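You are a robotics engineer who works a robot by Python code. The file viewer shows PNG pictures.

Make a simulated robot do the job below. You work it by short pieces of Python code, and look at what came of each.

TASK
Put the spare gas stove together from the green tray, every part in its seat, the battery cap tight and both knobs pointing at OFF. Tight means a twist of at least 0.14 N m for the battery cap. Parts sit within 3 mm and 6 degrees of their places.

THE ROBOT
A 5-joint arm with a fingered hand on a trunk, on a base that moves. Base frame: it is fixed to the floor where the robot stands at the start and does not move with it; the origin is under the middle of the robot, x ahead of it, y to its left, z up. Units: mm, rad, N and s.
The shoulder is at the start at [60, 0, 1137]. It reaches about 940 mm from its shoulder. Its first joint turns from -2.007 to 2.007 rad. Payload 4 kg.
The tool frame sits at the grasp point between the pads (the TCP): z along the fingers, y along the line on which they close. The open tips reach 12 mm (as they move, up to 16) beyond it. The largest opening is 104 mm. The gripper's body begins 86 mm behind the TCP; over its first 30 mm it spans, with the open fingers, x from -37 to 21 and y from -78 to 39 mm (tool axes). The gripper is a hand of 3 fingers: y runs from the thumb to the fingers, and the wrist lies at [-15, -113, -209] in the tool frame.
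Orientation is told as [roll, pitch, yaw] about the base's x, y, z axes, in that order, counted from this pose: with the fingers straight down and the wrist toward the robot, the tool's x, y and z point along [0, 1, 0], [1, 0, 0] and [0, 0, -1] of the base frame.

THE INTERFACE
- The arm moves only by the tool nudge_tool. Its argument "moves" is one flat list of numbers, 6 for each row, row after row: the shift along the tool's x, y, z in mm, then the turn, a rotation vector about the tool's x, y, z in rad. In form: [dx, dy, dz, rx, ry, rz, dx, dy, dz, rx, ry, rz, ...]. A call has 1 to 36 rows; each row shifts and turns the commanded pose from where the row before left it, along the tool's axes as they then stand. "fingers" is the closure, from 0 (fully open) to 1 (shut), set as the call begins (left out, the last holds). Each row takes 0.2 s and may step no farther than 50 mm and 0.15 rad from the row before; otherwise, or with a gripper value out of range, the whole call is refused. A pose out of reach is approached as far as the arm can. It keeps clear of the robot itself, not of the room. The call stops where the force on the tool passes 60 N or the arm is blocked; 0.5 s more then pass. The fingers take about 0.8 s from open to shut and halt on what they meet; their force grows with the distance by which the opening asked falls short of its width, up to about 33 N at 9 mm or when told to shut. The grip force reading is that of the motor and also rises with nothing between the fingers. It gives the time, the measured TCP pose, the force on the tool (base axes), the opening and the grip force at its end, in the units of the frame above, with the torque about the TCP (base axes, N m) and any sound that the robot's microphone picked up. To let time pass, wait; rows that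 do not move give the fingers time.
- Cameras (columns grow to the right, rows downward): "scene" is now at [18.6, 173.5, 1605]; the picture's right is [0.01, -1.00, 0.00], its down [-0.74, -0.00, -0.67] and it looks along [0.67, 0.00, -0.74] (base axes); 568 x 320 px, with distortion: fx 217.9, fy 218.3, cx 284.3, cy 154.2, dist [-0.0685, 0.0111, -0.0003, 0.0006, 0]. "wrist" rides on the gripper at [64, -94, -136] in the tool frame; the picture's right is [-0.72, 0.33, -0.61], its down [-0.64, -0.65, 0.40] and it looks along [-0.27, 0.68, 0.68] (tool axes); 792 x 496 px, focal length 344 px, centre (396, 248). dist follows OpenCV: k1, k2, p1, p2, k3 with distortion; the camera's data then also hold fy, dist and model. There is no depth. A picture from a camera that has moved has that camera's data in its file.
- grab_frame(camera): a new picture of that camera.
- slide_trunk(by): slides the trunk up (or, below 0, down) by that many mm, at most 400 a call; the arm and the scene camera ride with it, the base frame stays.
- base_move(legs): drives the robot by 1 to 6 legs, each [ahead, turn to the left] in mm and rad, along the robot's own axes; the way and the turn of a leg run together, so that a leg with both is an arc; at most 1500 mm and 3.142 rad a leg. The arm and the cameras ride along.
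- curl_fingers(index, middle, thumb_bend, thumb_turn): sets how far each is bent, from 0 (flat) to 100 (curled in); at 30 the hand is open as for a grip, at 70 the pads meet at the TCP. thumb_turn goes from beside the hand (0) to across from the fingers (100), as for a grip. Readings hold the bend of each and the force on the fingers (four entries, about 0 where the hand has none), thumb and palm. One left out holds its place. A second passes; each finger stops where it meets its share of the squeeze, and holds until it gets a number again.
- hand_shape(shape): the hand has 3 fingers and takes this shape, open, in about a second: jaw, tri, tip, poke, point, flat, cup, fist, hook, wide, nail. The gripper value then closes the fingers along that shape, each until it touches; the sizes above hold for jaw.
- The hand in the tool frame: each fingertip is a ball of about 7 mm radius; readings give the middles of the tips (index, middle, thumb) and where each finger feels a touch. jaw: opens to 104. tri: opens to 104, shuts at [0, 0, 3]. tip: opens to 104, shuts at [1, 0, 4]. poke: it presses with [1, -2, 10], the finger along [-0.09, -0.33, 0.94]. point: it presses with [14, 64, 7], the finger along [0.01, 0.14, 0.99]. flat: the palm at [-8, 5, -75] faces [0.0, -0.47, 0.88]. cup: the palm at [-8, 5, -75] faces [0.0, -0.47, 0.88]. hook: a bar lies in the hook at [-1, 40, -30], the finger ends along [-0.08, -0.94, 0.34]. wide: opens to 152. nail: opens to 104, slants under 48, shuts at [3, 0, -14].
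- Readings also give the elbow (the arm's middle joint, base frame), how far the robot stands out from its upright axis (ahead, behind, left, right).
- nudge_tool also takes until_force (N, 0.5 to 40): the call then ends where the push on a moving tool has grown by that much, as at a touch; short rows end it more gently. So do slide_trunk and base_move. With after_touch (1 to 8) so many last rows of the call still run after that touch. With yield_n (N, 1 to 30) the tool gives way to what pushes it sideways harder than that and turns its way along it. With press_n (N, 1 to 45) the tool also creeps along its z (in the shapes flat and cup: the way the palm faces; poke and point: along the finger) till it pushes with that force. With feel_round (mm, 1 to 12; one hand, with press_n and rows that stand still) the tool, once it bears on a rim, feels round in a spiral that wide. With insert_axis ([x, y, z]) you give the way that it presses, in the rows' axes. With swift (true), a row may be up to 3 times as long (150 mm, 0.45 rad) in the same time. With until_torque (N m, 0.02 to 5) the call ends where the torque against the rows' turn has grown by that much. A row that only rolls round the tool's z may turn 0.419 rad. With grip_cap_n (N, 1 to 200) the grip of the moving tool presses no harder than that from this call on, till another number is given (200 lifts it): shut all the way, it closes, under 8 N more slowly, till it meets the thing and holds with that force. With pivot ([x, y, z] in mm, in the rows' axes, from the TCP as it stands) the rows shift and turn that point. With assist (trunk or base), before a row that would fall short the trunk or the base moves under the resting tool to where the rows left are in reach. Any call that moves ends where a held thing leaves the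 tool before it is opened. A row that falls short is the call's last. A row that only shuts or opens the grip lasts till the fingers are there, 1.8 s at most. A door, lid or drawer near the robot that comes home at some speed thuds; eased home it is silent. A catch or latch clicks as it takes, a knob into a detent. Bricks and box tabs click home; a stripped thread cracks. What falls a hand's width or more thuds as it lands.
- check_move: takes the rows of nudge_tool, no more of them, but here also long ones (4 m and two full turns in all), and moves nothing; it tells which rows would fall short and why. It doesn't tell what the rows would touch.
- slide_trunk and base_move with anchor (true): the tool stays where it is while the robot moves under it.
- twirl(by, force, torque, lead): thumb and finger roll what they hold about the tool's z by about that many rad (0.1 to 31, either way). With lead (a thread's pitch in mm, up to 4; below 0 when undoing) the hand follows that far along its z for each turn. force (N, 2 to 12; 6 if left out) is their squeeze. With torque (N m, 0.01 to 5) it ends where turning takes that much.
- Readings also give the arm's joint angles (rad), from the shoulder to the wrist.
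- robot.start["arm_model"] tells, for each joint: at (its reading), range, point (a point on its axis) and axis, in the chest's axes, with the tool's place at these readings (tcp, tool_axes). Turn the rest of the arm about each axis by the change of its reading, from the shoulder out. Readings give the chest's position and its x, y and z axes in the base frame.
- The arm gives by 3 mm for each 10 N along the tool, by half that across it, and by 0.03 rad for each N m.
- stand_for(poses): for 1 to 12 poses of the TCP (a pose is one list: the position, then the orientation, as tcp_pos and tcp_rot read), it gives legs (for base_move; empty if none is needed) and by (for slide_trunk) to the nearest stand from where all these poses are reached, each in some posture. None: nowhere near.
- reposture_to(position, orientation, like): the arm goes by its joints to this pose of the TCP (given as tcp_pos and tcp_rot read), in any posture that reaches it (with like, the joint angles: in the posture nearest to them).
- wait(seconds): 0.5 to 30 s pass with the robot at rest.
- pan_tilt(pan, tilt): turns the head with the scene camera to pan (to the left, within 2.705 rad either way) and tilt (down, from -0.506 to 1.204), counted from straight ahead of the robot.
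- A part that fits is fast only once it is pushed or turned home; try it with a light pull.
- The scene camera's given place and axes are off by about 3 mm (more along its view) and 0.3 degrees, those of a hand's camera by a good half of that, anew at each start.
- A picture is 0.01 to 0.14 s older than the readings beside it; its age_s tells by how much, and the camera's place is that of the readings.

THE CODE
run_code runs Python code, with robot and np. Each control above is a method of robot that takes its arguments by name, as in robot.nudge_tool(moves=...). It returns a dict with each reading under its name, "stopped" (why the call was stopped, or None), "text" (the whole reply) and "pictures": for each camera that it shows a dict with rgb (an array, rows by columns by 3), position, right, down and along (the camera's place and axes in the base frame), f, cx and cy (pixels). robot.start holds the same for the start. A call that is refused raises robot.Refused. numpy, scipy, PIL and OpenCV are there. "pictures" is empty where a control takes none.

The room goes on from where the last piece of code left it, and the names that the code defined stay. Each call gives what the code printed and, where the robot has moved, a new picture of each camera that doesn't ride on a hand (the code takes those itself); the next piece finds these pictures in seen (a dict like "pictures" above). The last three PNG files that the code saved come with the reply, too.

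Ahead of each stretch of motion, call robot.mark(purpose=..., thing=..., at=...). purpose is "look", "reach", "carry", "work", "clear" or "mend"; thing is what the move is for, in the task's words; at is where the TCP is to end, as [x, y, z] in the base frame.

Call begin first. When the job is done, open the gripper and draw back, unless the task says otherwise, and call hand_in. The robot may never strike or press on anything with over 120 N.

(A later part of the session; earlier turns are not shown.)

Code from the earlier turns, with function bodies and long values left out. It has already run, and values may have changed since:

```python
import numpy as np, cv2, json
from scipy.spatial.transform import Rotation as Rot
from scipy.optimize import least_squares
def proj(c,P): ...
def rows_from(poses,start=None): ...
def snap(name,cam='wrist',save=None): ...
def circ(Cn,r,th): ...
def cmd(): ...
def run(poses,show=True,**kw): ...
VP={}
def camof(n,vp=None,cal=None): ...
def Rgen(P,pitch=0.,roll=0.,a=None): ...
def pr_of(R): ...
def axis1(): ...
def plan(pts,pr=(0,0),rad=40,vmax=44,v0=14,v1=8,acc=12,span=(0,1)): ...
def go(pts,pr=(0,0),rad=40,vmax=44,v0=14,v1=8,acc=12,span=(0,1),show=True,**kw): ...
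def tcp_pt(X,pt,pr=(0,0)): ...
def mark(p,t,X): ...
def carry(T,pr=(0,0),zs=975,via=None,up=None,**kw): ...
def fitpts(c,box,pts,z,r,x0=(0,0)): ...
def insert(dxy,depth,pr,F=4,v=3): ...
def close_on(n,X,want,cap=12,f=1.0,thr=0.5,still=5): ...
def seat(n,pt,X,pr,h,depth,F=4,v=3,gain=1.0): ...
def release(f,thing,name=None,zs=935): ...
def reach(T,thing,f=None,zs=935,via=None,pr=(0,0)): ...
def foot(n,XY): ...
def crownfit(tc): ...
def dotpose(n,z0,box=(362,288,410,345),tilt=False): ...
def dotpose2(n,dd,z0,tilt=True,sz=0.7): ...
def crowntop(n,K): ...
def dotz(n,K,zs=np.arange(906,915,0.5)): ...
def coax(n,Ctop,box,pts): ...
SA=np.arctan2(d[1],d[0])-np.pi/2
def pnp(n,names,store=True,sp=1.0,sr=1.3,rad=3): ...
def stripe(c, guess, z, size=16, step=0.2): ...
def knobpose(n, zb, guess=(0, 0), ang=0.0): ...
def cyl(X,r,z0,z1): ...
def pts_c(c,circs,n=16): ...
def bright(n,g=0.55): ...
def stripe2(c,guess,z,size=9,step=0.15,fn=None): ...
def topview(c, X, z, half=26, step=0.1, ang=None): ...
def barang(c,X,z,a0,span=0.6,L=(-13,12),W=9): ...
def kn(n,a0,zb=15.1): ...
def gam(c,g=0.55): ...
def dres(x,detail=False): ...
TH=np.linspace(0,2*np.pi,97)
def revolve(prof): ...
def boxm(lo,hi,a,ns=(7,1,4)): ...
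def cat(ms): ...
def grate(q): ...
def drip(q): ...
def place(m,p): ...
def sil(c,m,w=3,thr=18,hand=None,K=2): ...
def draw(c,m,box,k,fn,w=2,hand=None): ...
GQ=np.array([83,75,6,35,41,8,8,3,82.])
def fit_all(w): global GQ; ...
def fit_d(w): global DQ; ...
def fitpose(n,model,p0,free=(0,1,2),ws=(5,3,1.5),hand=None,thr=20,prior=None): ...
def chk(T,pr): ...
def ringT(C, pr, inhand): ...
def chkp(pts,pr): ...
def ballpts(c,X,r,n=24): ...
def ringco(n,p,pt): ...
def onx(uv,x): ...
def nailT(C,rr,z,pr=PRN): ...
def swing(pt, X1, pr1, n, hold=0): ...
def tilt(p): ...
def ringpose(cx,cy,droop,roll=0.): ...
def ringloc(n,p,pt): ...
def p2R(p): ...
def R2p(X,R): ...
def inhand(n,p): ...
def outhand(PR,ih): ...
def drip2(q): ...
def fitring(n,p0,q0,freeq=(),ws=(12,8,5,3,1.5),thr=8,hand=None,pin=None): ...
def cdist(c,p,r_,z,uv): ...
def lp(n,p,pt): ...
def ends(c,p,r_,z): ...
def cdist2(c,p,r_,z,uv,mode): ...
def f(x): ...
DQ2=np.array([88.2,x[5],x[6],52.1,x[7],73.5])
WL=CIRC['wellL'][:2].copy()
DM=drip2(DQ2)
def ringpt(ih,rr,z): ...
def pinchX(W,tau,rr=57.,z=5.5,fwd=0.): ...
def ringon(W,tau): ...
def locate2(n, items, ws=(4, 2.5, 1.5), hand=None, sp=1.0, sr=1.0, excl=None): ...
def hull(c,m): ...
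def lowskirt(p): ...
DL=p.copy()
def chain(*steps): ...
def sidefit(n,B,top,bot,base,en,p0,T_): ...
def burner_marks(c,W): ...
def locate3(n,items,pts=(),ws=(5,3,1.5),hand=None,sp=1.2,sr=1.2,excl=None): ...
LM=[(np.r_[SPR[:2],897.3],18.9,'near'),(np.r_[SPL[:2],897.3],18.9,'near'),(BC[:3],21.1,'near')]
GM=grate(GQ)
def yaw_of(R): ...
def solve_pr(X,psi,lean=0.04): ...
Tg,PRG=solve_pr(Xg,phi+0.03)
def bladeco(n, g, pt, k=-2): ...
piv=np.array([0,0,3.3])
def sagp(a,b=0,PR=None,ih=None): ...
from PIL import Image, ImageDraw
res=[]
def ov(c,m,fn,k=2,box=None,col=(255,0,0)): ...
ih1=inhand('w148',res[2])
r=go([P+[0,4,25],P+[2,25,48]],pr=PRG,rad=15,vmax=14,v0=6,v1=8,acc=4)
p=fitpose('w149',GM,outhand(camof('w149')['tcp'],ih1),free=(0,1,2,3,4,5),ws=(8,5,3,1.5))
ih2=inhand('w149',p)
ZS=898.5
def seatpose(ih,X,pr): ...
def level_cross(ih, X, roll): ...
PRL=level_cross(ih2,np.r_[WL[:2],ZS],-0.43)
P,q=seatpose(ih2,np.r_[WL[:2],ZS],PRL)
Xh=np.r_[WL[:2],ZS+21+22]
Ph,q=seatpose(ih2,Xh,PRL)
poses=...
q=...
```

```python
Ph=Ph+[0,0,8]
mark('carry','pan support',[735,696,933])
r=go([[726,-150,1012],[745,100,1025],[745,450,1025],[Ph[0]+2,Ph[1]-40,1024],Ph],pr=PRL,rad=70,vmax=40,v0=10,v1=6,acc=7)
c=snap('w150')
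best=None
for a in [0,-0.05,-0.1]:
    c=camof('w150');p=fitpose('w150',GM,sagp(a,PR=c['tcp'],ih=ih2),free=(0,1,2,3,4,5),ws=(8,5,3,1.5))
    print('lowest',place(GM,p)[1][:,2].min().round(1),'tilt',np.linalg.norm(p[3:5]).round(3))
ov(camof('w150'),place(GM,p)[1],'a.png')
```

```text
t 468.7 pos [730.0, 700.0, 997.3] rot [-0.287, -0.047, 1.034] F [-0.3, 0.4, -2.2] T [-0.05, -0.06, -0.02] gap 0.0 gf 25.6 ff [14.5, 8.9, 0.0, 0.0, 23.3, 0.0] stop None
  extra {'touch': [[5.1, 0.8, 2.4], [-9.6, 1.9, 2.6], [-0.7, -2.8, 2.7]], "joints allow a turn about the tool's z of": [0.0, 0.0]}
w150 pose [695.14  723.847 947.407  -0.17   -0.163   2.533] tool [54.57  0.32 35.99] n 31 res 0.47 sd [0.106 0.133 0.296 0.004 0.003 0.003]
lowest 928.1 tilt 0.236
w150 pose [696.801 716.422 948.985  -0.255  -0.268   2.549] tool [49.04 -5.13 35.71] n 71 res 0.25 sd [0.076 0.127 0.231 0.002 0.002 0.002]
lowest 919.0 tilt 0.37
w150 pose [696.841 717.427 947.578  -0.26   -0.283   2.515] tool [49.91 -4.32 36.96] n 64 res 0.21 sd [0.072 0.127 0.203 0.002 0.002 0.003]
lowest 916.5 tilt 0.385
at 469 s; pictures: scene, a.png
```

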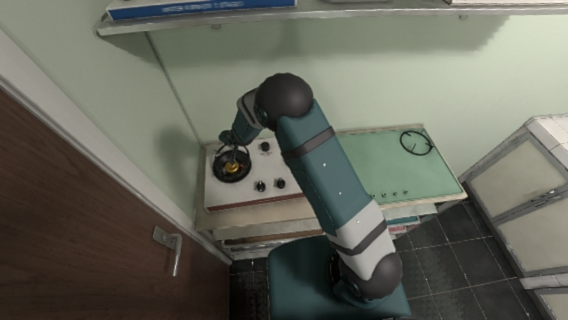

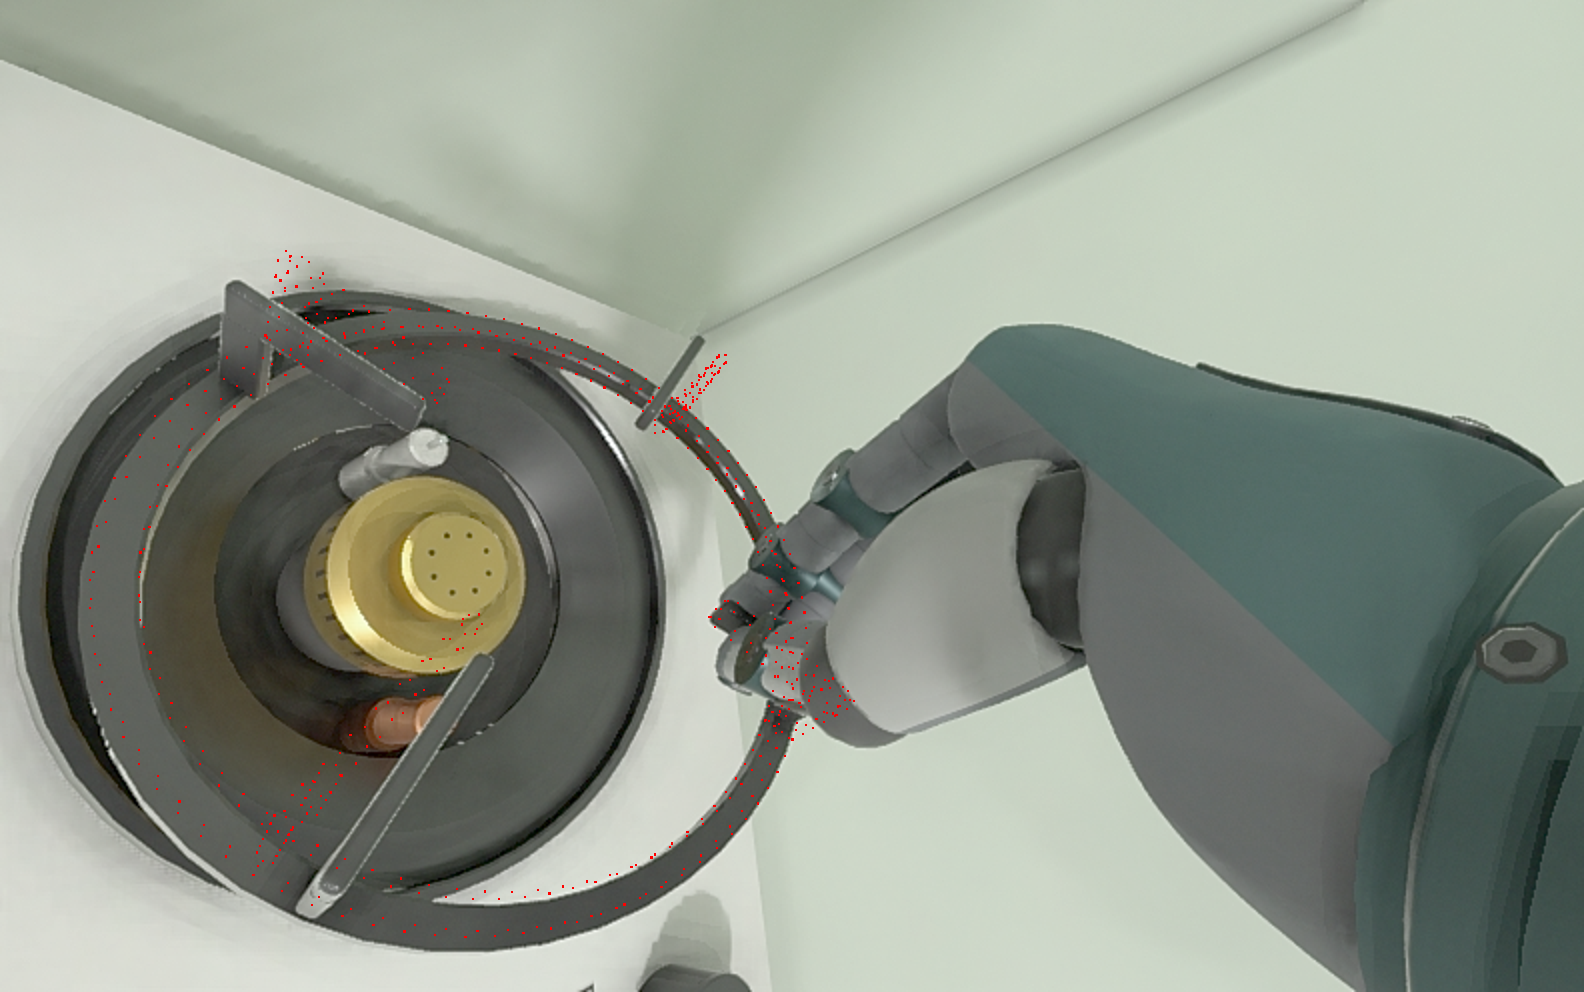

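```python
print(GQ)
def gpts(p,items):
    R=p2R(p);out=[]
    for k,rr,z in items:
        a=k*np.pi/2;out.append(p[:3]+R@np.array([rr*np.cos(a),rr*np.sin(a),z]))
    return np.array(out)
def pnp(n,p0,items,uv):
    c=camof(n);sc=np.array([1,1,1,.01,.01,.01])
    o=least_squares(lambda x:(proj(c,gpts(x*sc,items))-np.array(uv)).ravel(),p0/sc);print('pnp',(o.x*sc).round(3),o.fun.round(1));return o.x*sc
items=[(0,40.6,35.6),(0,82,35.6),(-1,40.6,35.6),(-1,82,35.6),(1,40.6,35.6),(1,82,35.6)]
uv=np.array([(423,403),(234,284),(642,422),(699,339),(486,659),(326,888)])/2-0.25
c=camof('w150')
print(proj(c,gpts(p,items)).round(0),uv)
p=pnp('w150',p,items,uv)
p=fitpose('w150',GM,p,free=(0,1,2,3,4,5),ws=(3,2,1.5))
print('lowest',place(GM,p)[1][:,2].min().round(1),'tilt',np.linalg.norm(p[3:5]).round(3))
ov(camof('w150'),place(GM,p)[1],'a.png')
print(inhand('w150',p))
```

```text
[82.901 76.627  7.479 35.672 40.647  8.766  8.531  3.019 82.022]
[[223. 189.]
 [143. 125.]
 [335. 207.]
 [362. 178.]
 [239. 307.]
 [143. 408.]] [[211.25 201.25]
 [116.75 141.75]
 [320.75 210.75]
 [349.25 169.25]
 [242.75 329.25]
 [162.75 443.75]]
pnp [696.859 715.566 942.571  -0.195  -0.275   2.647] [-0.6  2.8 -0.1 -1.2  2.6 -2.7 -0.8  1.8 -1.5 -0.4  0.7 -0.1]
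w150 pose [696.878 715.252 945.855  -0.214  -0.306   2.649] tool [49.28 -6.24 38.85] n 171 res 0.28 sd [0.064 0.055 0.128 0.002 0.001 0.001]
lowest 915.6 tilt 0.374
(array([49.276, -6.244, 38.848]), array([[ 0.994, -0.06 ,  0.086],
       [-0.066, -0.995,  0.07 ],
       [ 0.082, -0.076, -0.994]]))
at 469 s; pictures: a.png
```

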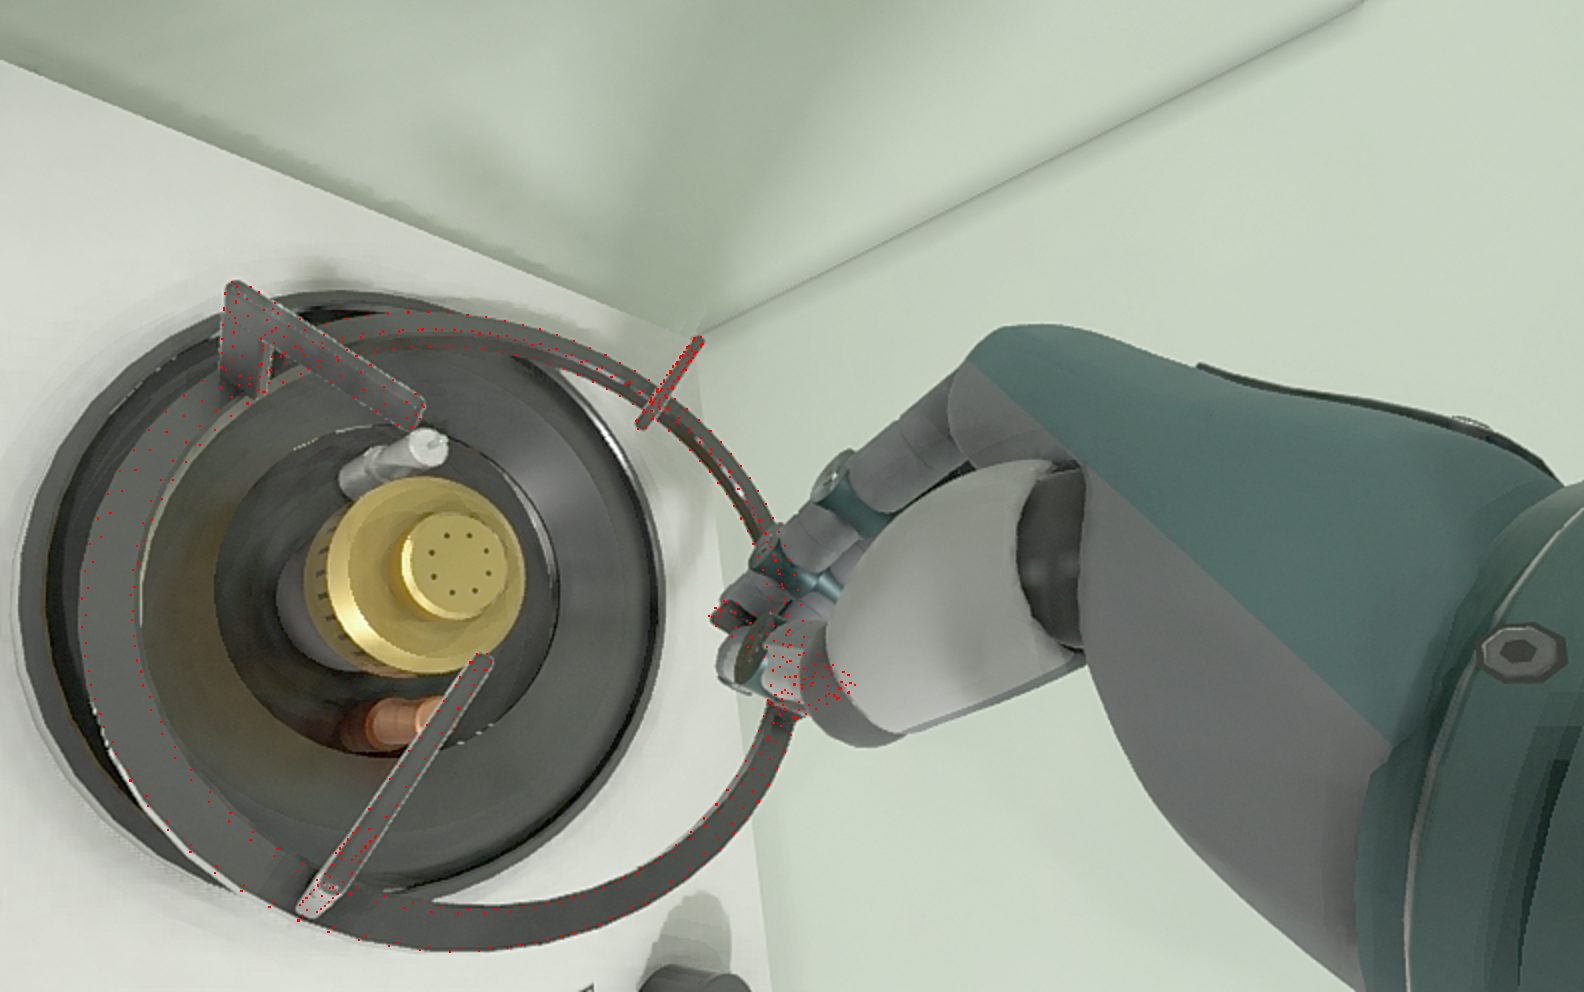

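```python
pH=p.copy();ih3=inhand('w150',pH)
print(DQ2)
print(LM)
c=camof('w150')
pts=np.vstack([circ(np.r_[DL[:2],904.3],88.2) if False else np.c_[DL[0]+88.2*np.cos(TH),DL[1]+88.2*np.sin(TH),np.full(len(TH),904.3)],np.c_[DL[0]+84.5*np.cos(TH),DL[1]+84.5*np.sin(TH),np.full(len(TH),904.3)],burner_marks(c,WL) if False else np.zeros((0,3))])
ov(c,pts,'a.png',k=4,box=(0,120,400,496))
```

```text
[88.2   20.58  11.555 52.1   57.271 73.5  ]
[(array([610.9, 499.3, 897.3]), 18.9, 'near'), (array([593.4, 581.3, 897.3]), 18.9, 'near'), (array([803.324, 584.33 , 895.59 ]), 21.1, 'near')]
at 469 s; pictures: a.png
```

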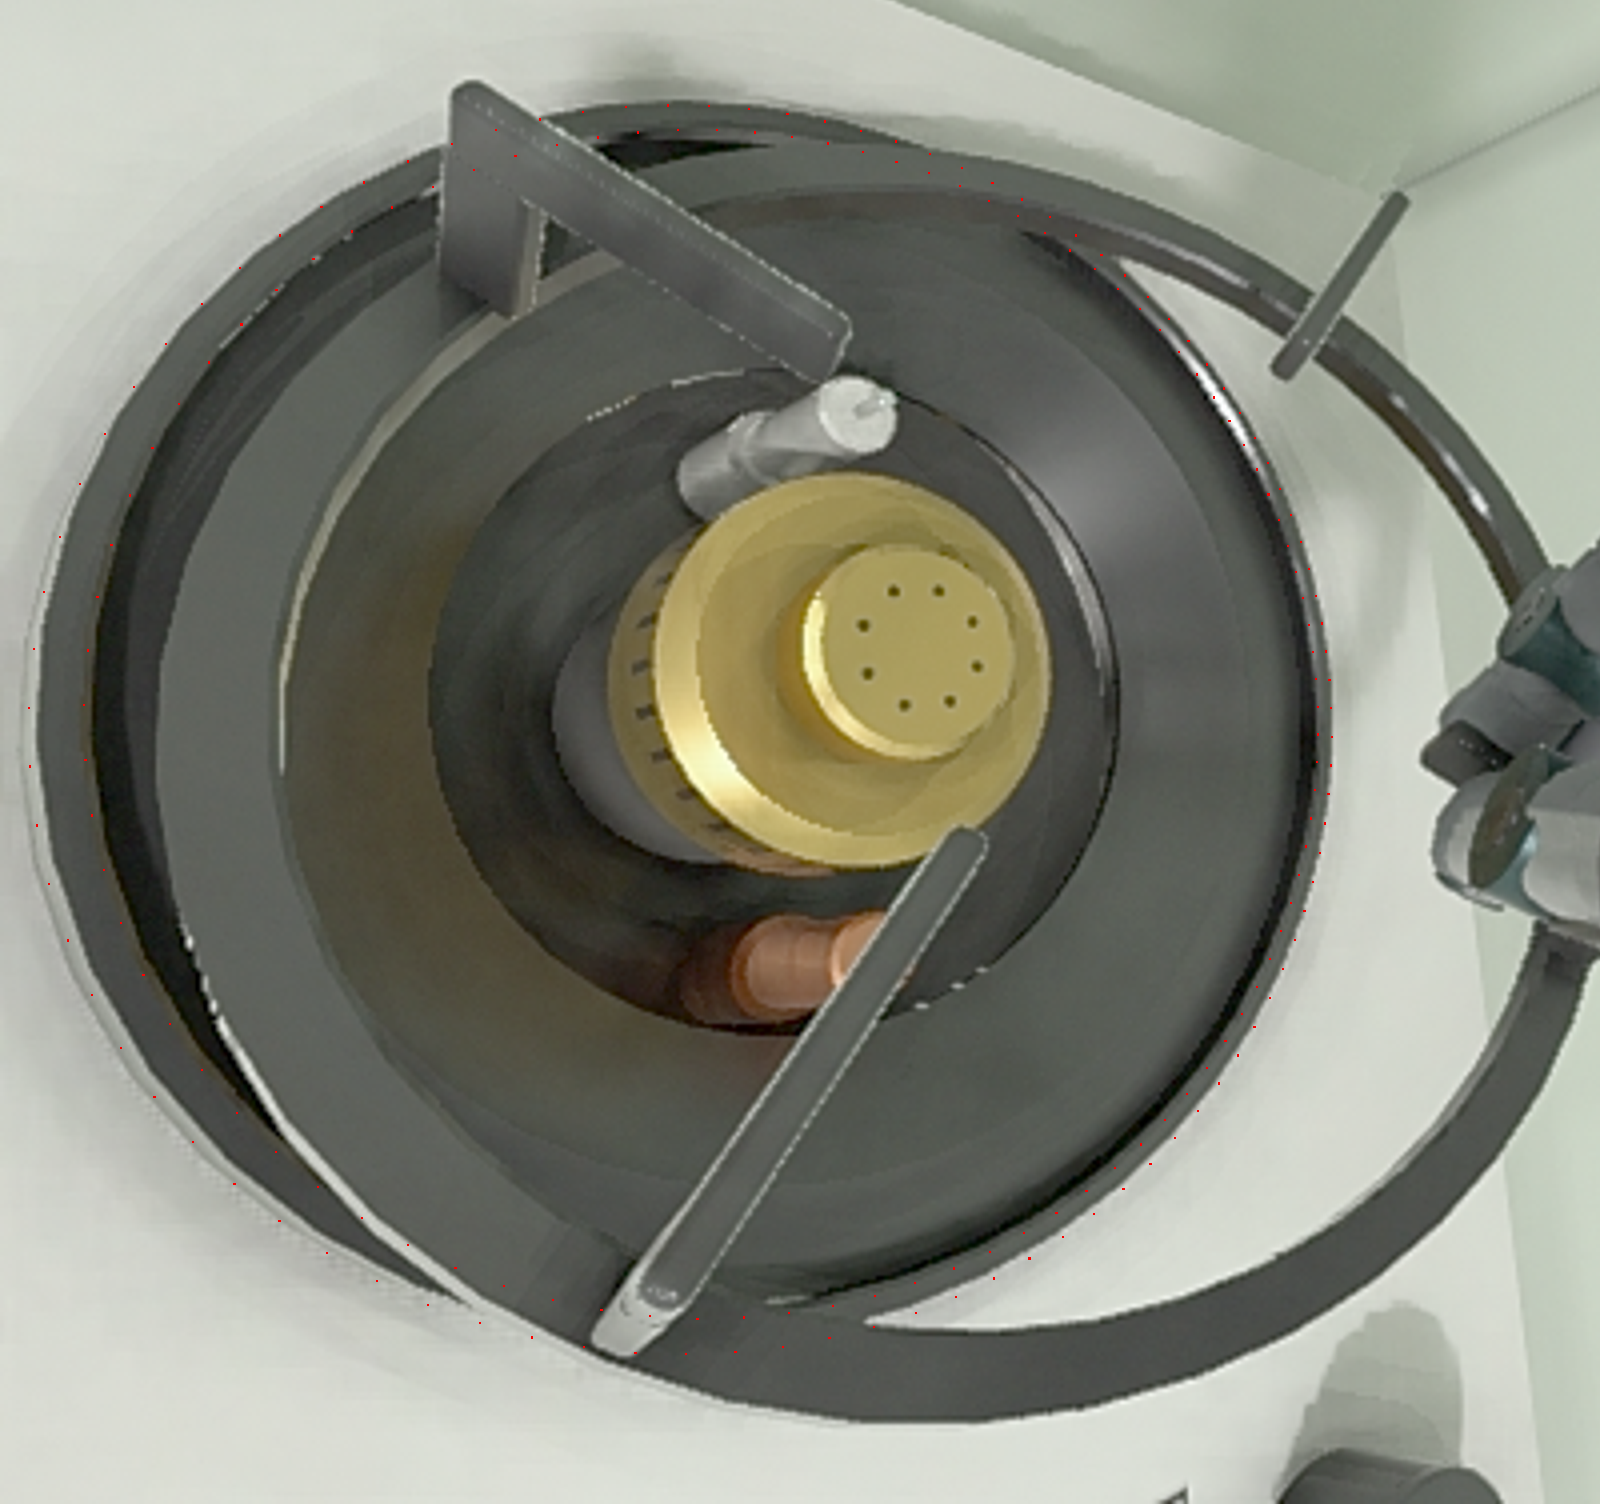

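```python
def drip_in(n,D0,pg=None,free=(0,1,2)):
    # drip tray outline fit, leaving out what the support and the hand hide
    c=camof(n);p=np.array(D0,float);mk=np.zeros((496,792),np.uint8)
    if pg is not None:
        for q in proj(c,place(GM,pg)[0].reshape(-1,3)).reshape(-1,4,2): cv2.fillConvexPoly(mk,np.round(q).astype(np.int32),1)
        mk=cv2.dilate(mk,np.ones((9,9),np.uint8))
    free=list(free)
    for w in (5,3,1.5):
        I,Q,N=sil(c,place(DM,p),w,thr=30)
        rr=np.linalg.norm(DM[1][I][:,:2],axis=1)
        k=(mk[np.round(Q[:,1]).astype(int),np.round(Q[:,0]).astype(int)]==0)&(rr>80);I,Q,N=I[k],Q[k],N[k]
        def f(x):
            q=p.copy();q[free]=x;return np.r_[((proj(c,place(DM,q)[1][I])-Q)*N).sum(1)/0.4,(x-np.array(D0)[free])/3]
        o=least_squares(f,p[free],loss='cauchy');p[free]=o.x
    print(n,'drip',p[:3].round(2),'minus stored',(p-D0)[:3].round(2),'n',len(I),'res',round(np.median(np.abs(o.fun))*0.4,2));return p
D=drip_in('w150',DL,pH)
c=camof('w150')
holes=np.array([(893,591),(939,590),(972,622),(977,666),(950,701),(904,705),(867,673),(863,625)])/4+[0,120]-0.375
def onz(c,uv,z):
    d=c['along']+c['right']*(uv[0]-c['cx'])/c['f']+c['down']*(uv[1]-c['cy'])/c['f'];return c['position']+d*(z-c['position'][2])/d[2]
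print('cap centre',np.mean([onz(c,u,912+D[2]-DL[2]) for u in holes],0).round(1),WL)
print('cmd',cmd()[0],c['tcp'][0])
```

```text
w150 drip [696.68 724.36 883.4 ] minus stored [ 0.25  1.14 -1.07] n 68 res 0.14
cap centre [694.9 725.2 910.9] [694.998 724.182]
cmd [730.145 701.103 995.785] [730.  700.  997.3]
at 469 s; pictures: none, as the robot has not moved
```

```python
VP['w150']=np.r_[-(D-DL)[:3],0,0,0]
def unsag(P,R,ih,th):
    # support pose after turning about the pinch until its tilt is th
    q=outhand((P,R),ih);t=np.linalg.norm(q[3:5]);ax=np.r_[q[3:5],0]/t;Q=Rot.from_rotvec(ax*(th-t)).as_matrix();Xp=P+R@piv
    return R2p(Xp+Q@(q[:3]-Xp),Q@p2R(q)),np.cross(ax,[0,0,1.]),t
def landpose(ih,pr,W,th,rlow,zlow):
    P=np.r_[W[:2],950.]
    for _ in range(6):
        R=Rgen(P,*pr);t0=np.linalg.norm(outhand((P,R),ih)[3:5]);t=t0 if th is None else th
        q,h,_t=unsag(P,R,ih,t);low=q[:3]+82.9*(h*np.cos(t)-np.array([0,0,np.sin(t)]))
        P=P+np.r_[W[:2]+h[:2]*rlow,zlow]-low
    return P,Rgen(P,*pr),q,h
PR2=level_cross(ih3,np.r_[WL[:2],ZS+25],-0.38);print(PR2)
Wt=WL[:2]+0.4*(DL[:2]-WL[:2])
path=[(None,79.0,903),(None,79,898.5),(0.27,79.7,898.5),(0.21,80.4,898.5),(0.15,81,898.5),(0.11,81.5,898.5)]
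poses=[]
P0,R0=cmd()
for th,rl,zl in path:
    P,R,q,h=landpose(ih3,PR2,Wt,th,rl,zl);print(P.round(1),q.round(3),h.round(2));poses.append((P,R))
Pm=(P0+poses[0][0])/2+[0,0,1];prm=(np.array(pr_of(R0))+PR2)/2
poses=[(Pm,Rgen(Pm,*prm))]+poses
e=np.array([0,0,1.5])
poses=[(P-e,R) for P,R in poses]
r=run(poses)
c=snap('w151')
p0=unsag(*camof('w151')['tcp'],ih3,0.11)[0]
ov(camof('w151'),place(GM,p0)[1],'a.png')
```

```text
(np.float64(-0.12879905226489763), -0.38)
[727.2 705.7 982.1] [694.619 724.359 931.374  -0.176  -0.302   2.613] [-0.86  0.5   0.  ]
[727.2 705.7 977.6] [694.619 724.359 926.874  -0.176  -0.302   2.613] [-0.86  0.5   0.  ]
[731.3 703.  968.1] [695.744 723.7   920.612  -0.138  -0.232   2.605] [-0.86  0.51  0.  ]
[733.8 701.2 960.7] [696.156 723.451 915.781  -0.108  -0.18    2.6  ] [-0.86  0.52  0.  ]
[736.  699.6 953. ] [696.403 723.297 910.888  -0.078  -0.128   2.596] [-0.85  0.52  0.  ]
[737.2 698.8 947.8] [696.342 723.332 907.601  -0.057  -0.094   2.594] [-0.85  0.52  0.  ]
t 471.3 pos [736.8, 697.9, 945.7] rot [-0.262, -0.085, 0.985] F [-0.5, -0.9, -0.5] T [0.02, 0.09, 0.01] gap 0.0 gf 26.2 ff [16.2, 8.3, 0.0, 0.0, 24.7, 0.1] stop None
  extra {'touch': [[5.1, 0.5, 3.2], [-12.9, 1.4, 3.9], [-1.2, -3.4, 2.6]], "joints allow a turn about the tool's z of": [0.0, 0.0]}
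at 471 s; pictures: scene, a.png
```

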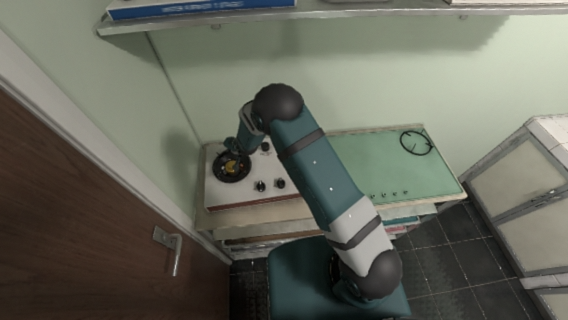

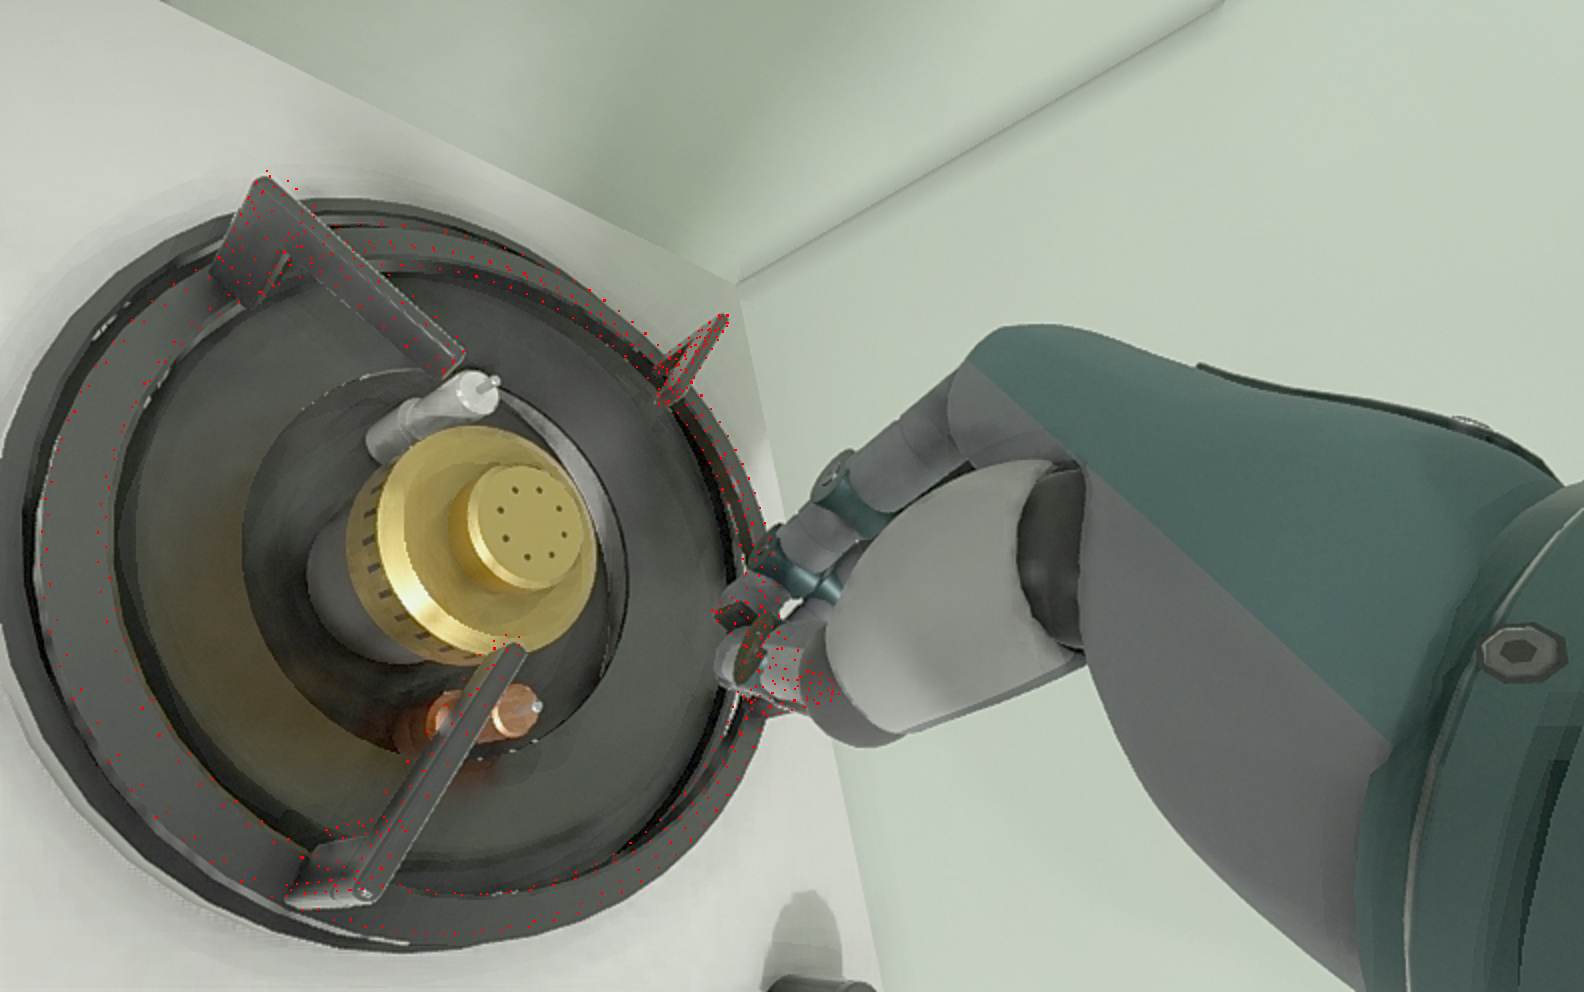

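```python
def ov2(c,sets,fn,k=4,box=(0,80,420,496),g=0.7):
    a=(255*(c['rgb']/255.)**g).astype(np.uint8)
    im=Image.fromarray(a).resize((792*k,496*k),Image.BICUBIC);d=ImageDraw.Draw(im)
    for m,col in sets:
        for u,v in proj(c,m):
            x,y=k*(u+.5)-.5,k*(v+.5)-.5;d.rectangle((x-1,y-1,x+1,y+1),fill=col)
    im.crop([k*b for b in box]).save(fn)
def ring3(p,r,z,th=TH): return p[:3]+np.c_[r*np.cos(th),r*np.sin(th),np.full(len(th),z)]@p2R(p).T
c=camof('w151')
ov2(c,[],'a.png',g=0.8)
uv=np.array([(463,349),(263,180),(668,392),(725,316),(516,647),(366,894)])/2-0.25
p=pnp('w151',p0,items,uv)
D=drip_in('w151',DL,p)
ov2(c,[(ring3(p,82.9,7.4),'red'),(ring3(p,76.6,7.4),'red'),(ring3(D,88.2,20.6),'lime'),(ring3(D,84.5,20.6),'lime'),(gpts(p,items),'cyan')],'b.png',g=0.8)
```

```text
pnp [695.547 722.449 903.527  -0.039  -0.071   2.615] [-1.   4.4 -0.3 -1.9  3.2 -0.1 -1.8 -0.2  0.9 -0.9 -0.6 -0.7]
w151 drip [697.05 724.24 884.37] minus stored [ 0.61  1.01 -0.11] n 29 res 0.5
at 471 s; pictures: a.png, b.png
```

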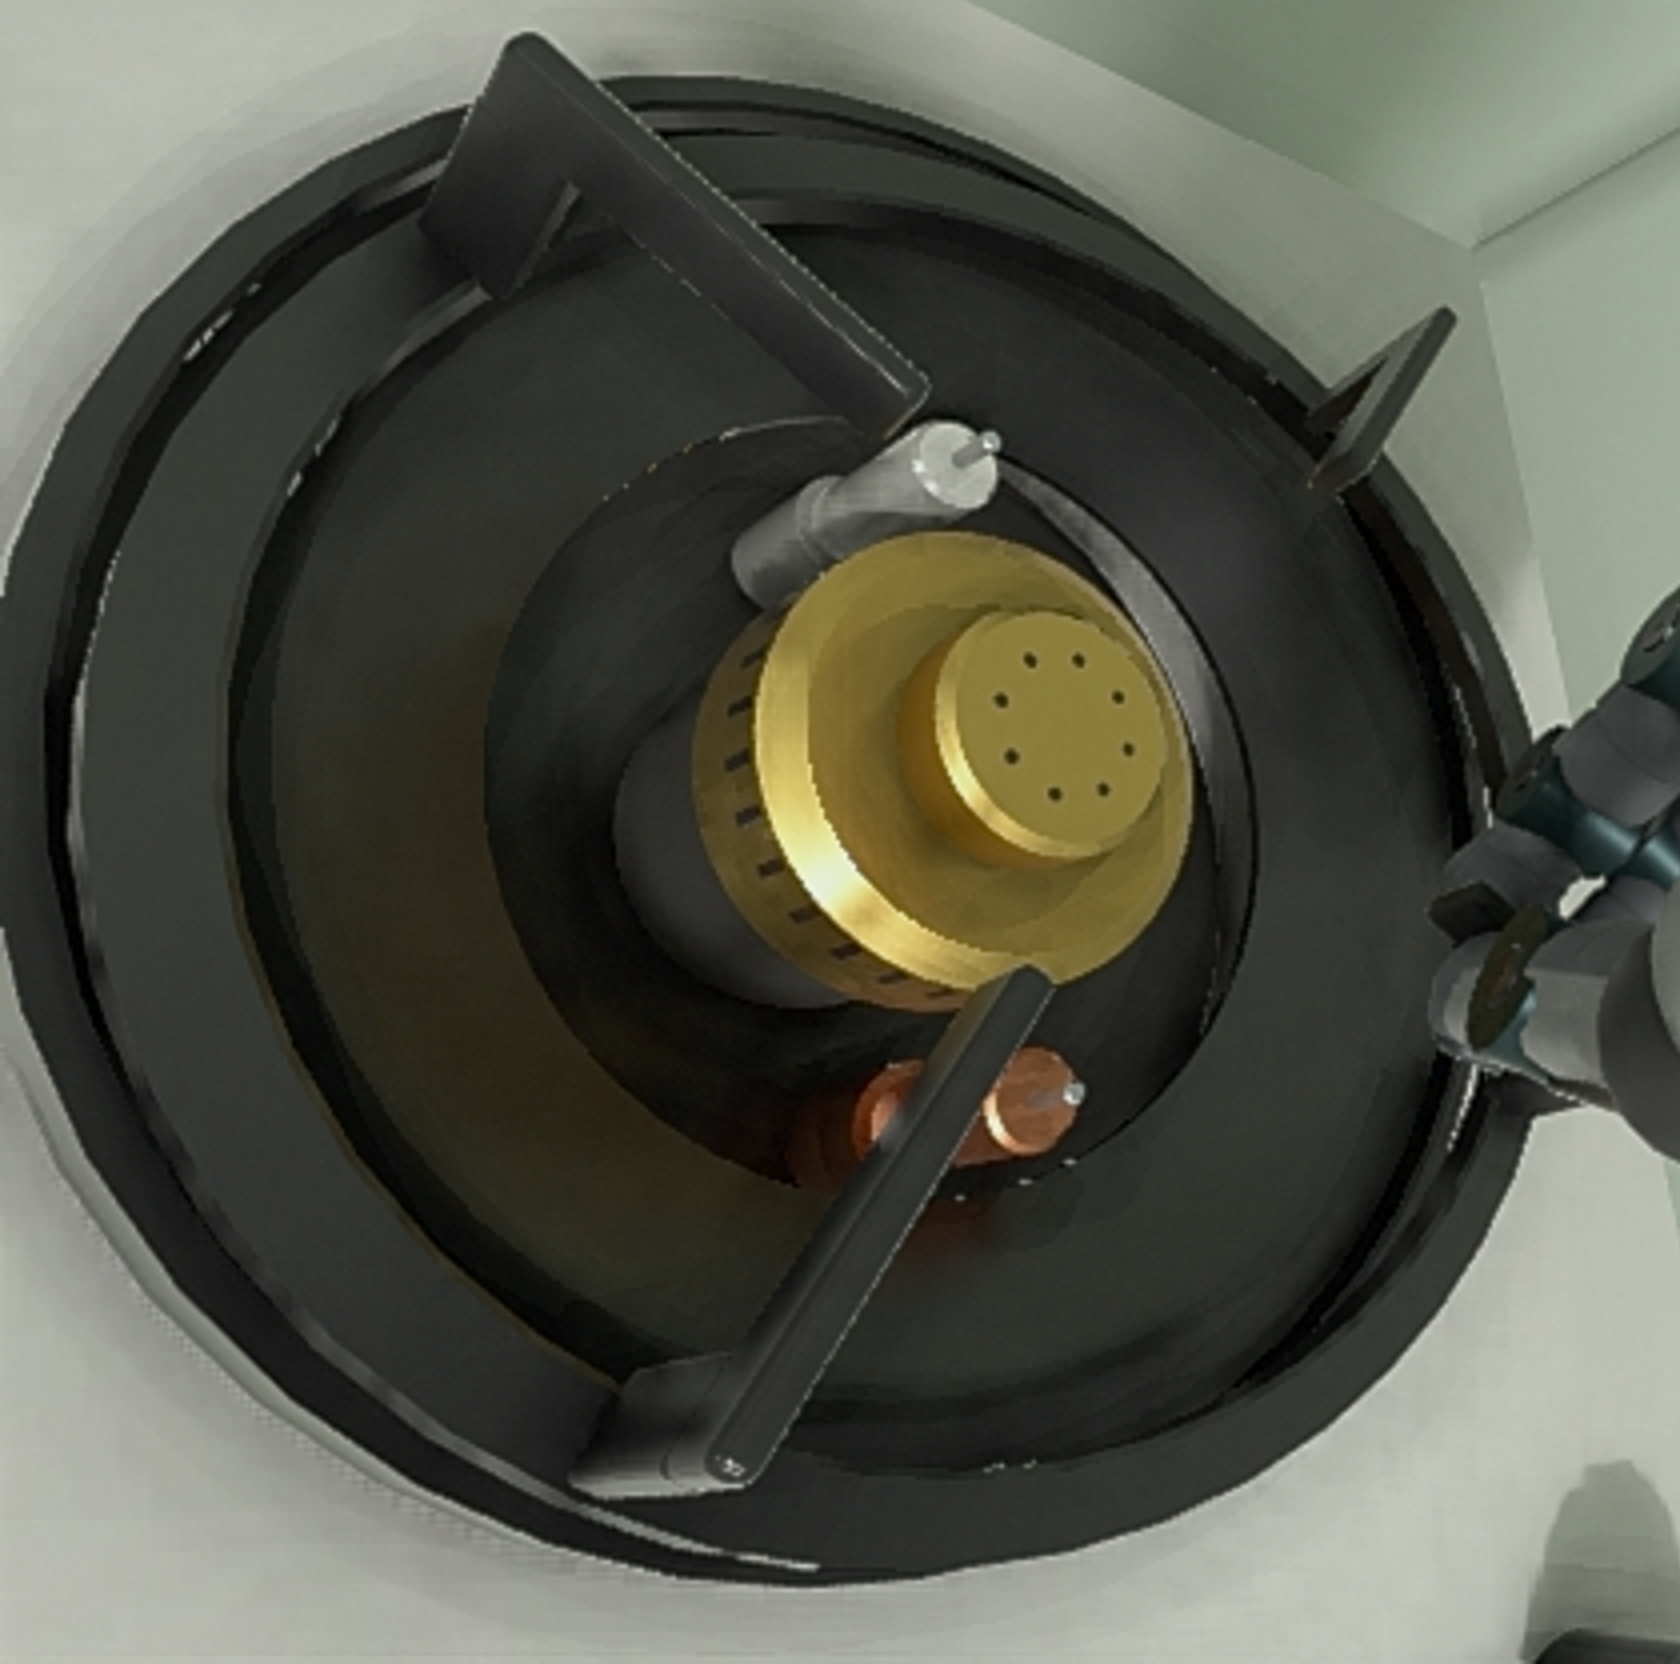

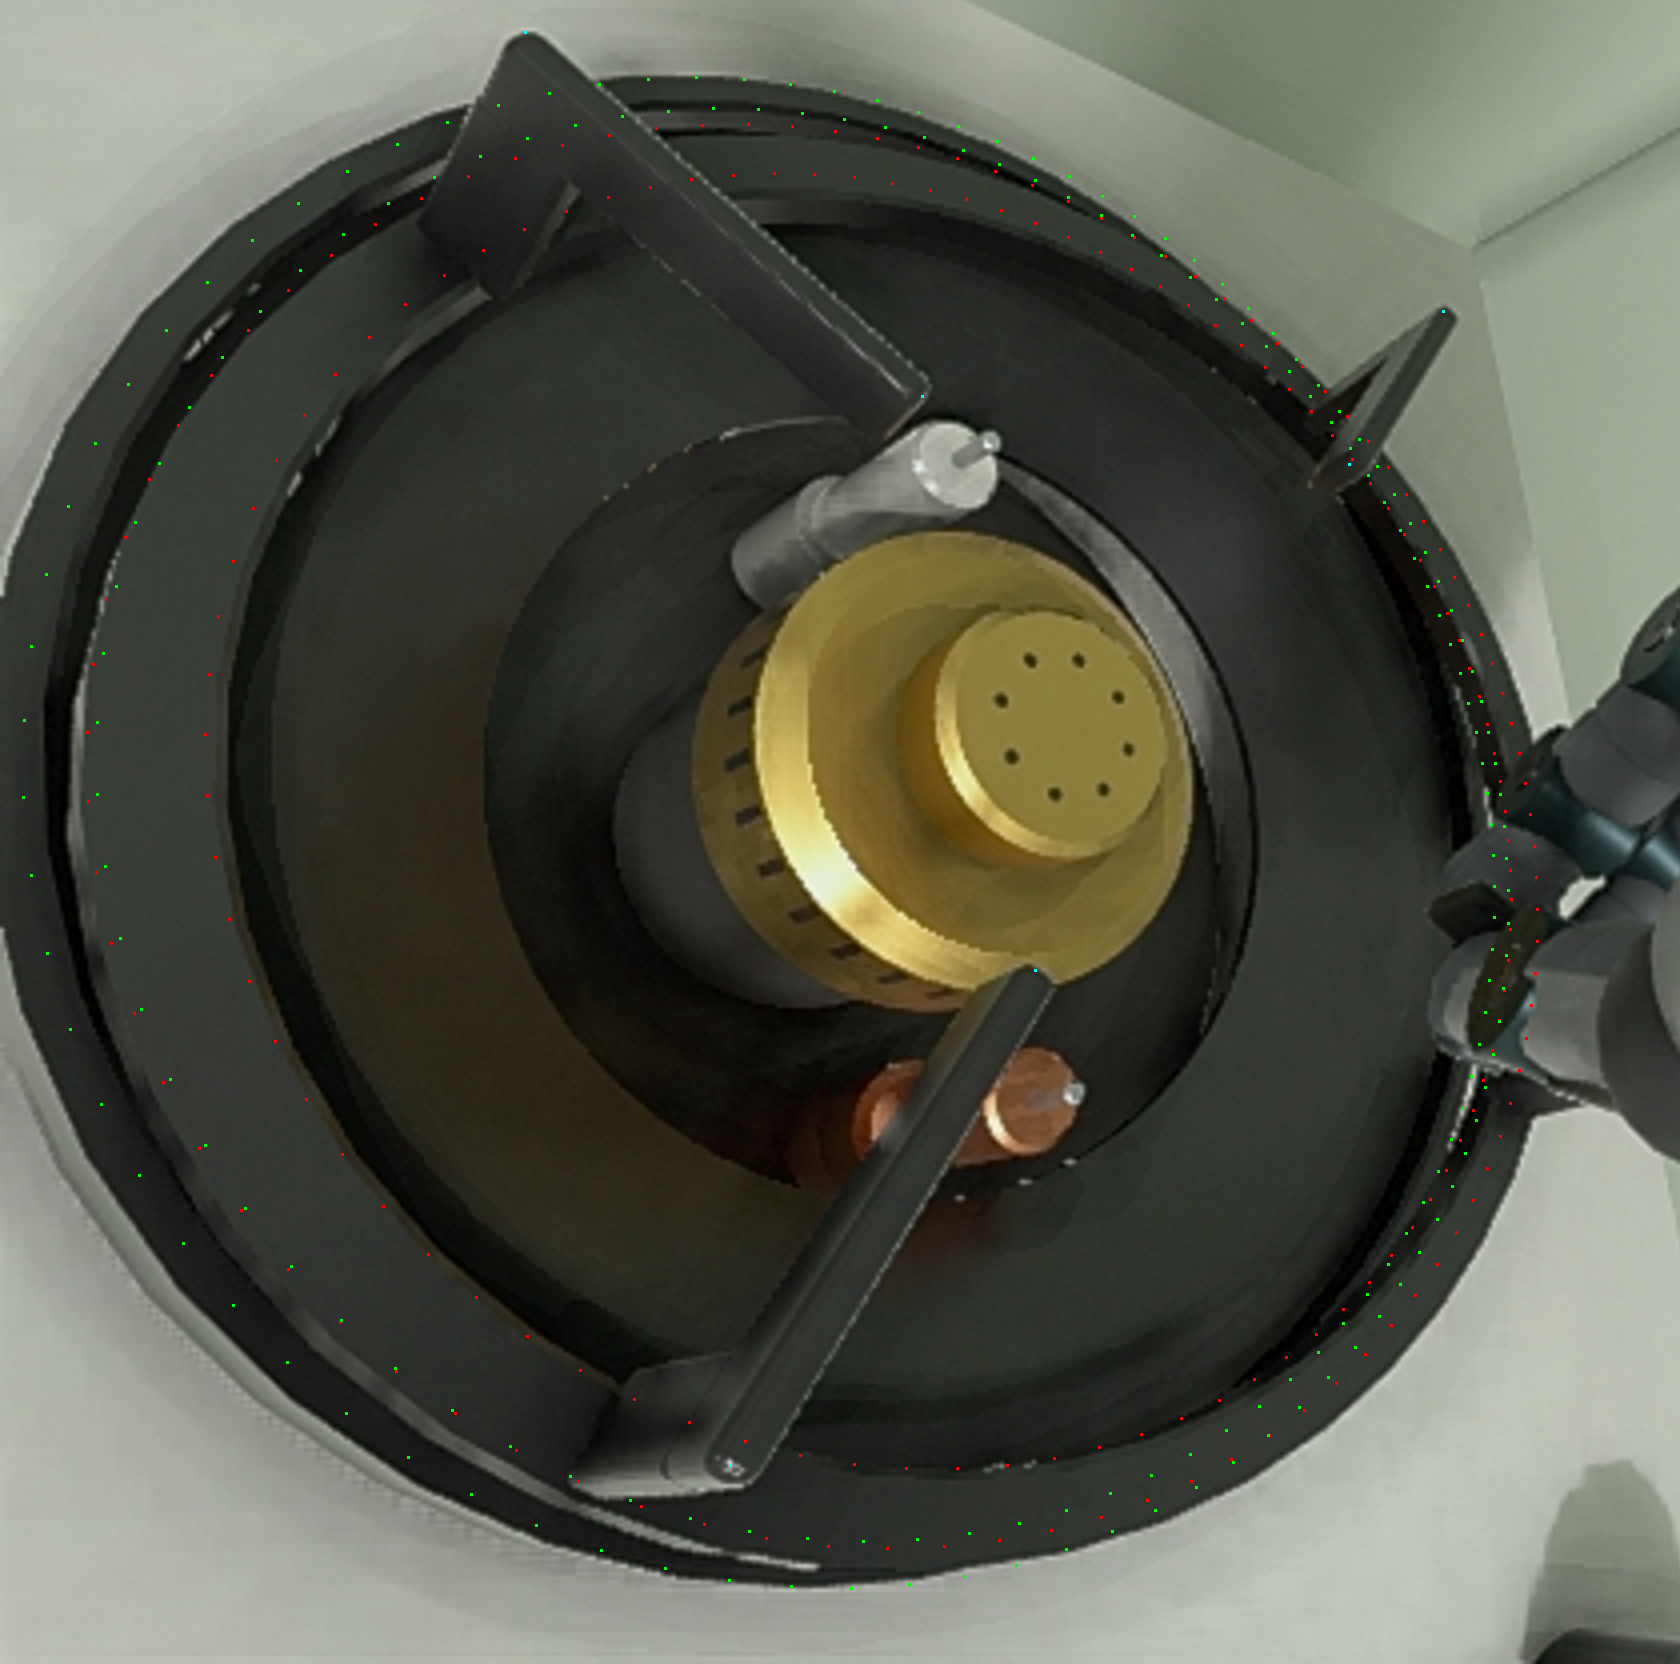

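```python
Z=lambda L,k=4,o=(0,80):np.array(L,float)/k+o-(0.5-0.5/k)
def ringres(c,p,r,z,uv):
    # pixel distance of points uv from a circle of the model
    th=np.linspace(0,2*np.pi,1441);q=proj(c,ring3(p,r,z,th));out=[]
    for u in uv:
        i=np.argmin(((q[:-1]-u)**2).sum(1));t=q[i+1]-q[i-1 if i else -2];t/=np.linalg.norm(t);out.append((u-q[i])@[t[1],-t[0]])
    return np.array(out)
def joint(n,pg,pd,gr=(),dr=(),gp=None,ws=(6,4,2,1.5),fd=(0,1,2),fg=(0,1,2,3,4,5),thr=25):
    c=camof(n);pg=np.array(pg,float);pd=np.array(pd,float);sc=np.array([1,1,1,.01,.01,.01]);fd=list(fd);fg=list(fg);nG=len(GM[1]);pg0,pd0=pg.copy(),pd.copy()
    def un(x):
        a=pg.copy();b=pd.copy();a[fg]=x[:len(fg)]*sc[fg];b[fd]=x[len(fg):]*sc[fd];return a,b
    for w in ws:
        A,B=place(GM,pg),place(DM,pd);m=tuple(np.concatenate([a,b]) for a,b in zip(A,B))
        I,Q,N=sil(c,m,w,thr=thr);rr=np.r_[np.full(nG,99),np.linalg.norm(DM[1][:,:2],axis=1)][I];k=rr>80;I,Q,N=I[k],Q[k],N[k]
        def f(x):
            a,b=un(x);E=np.concatenate([place(GM,a)[1],place(DM,b)[1]])[I]
            out=[((proj(c,E)-Q)*N).sum(1)/0.4]+[ringres(c,a,r_,z_,uv)/0.5 for r_,z_,uv in gr]+[ringres(c,b,r_,z_,uv)/0.5 for r_,z_,uv in dr]
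            if gp is not None: out.append((proj(c,gpts(a,gp[0]))-gp[1]).ravel()/0.7)
            return np.concatenate(out+[(a-pg0)/sc/10,(b-pd0)/sc/5])
        o=least_squares(f,np.r_[pg[fg]/sc[fg],pd[fd]/sc[fd]],loss='cauchy',f_scale=2);pg,pd=un(o.x)
    print(n,'support',pg.round(3),'drip',pd.round(3),'n',(I<nG).sum(),(I>=nG).sum(),'res',round(np.median(np.abs(o.fun))*0.4,2));return pg,pd
ri_pts=Z([(470,288),(400,340),(330,408),(262,512),(232,610),(219,720),(222,840),(248,965),(300,1085),(370,1195),(450,1278),(540,1346),(830,1457),(930,1472),(1030,1465),(1150,1435),(1250,1388),(1330,1325),(1400,1240),(790,195),(900,205),(1000,228),(1100,268)])
ro_pts=Z([(720,135),(800,137),(900,152),(1000,184),(300,262),(200,375),(140,490),(100,630),(83,760),(95,900),(130,1030),(195,1180),(290,1320),(420,1420),(700,1543),(800,1560)])
uv=Z([(921,390),(527,40),(1352,465),(1447,312),(1038,976),(730,1466)])
pg,pd=joint('w151',p0,DL,gr=[(76.9,7.4,ri_pts),(82.5,7.4,ro_pts)],gp=(items,uv))
holes=Z([(1030,660),(1078,660),(1118,697),(1128,749),(1103,789),(1055,794),(1011,757),(1001,700)])
print('cap centre',np.mean([onz(c,u,912+pd[2]-DL[2]) for u in holes],0).round(1),WL)
ov2(c,[(ring3(pg,82.9,7.4),'red'),(ring3(pg,76.6,7.4),'red'),(ring3(pd,88.2,20.6),'lime'),(ring3(pd,84.5,20.6),'lime'),(ring3(pd,52.1,0),'yellow'),(gpts(pg,items),'cyan')],'b.png',g=0.8)
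```

```text
w151 support [695.585 721.028 905.783  -0.06   -0.093   2.607] drip [696.987 724.523 883.038   0.      0.002   0.   ] n 50 38 res 0.45
cap centre [693.  725.2 910.6] [694.998 724.182]
at 471 s; pictures: b.png
```

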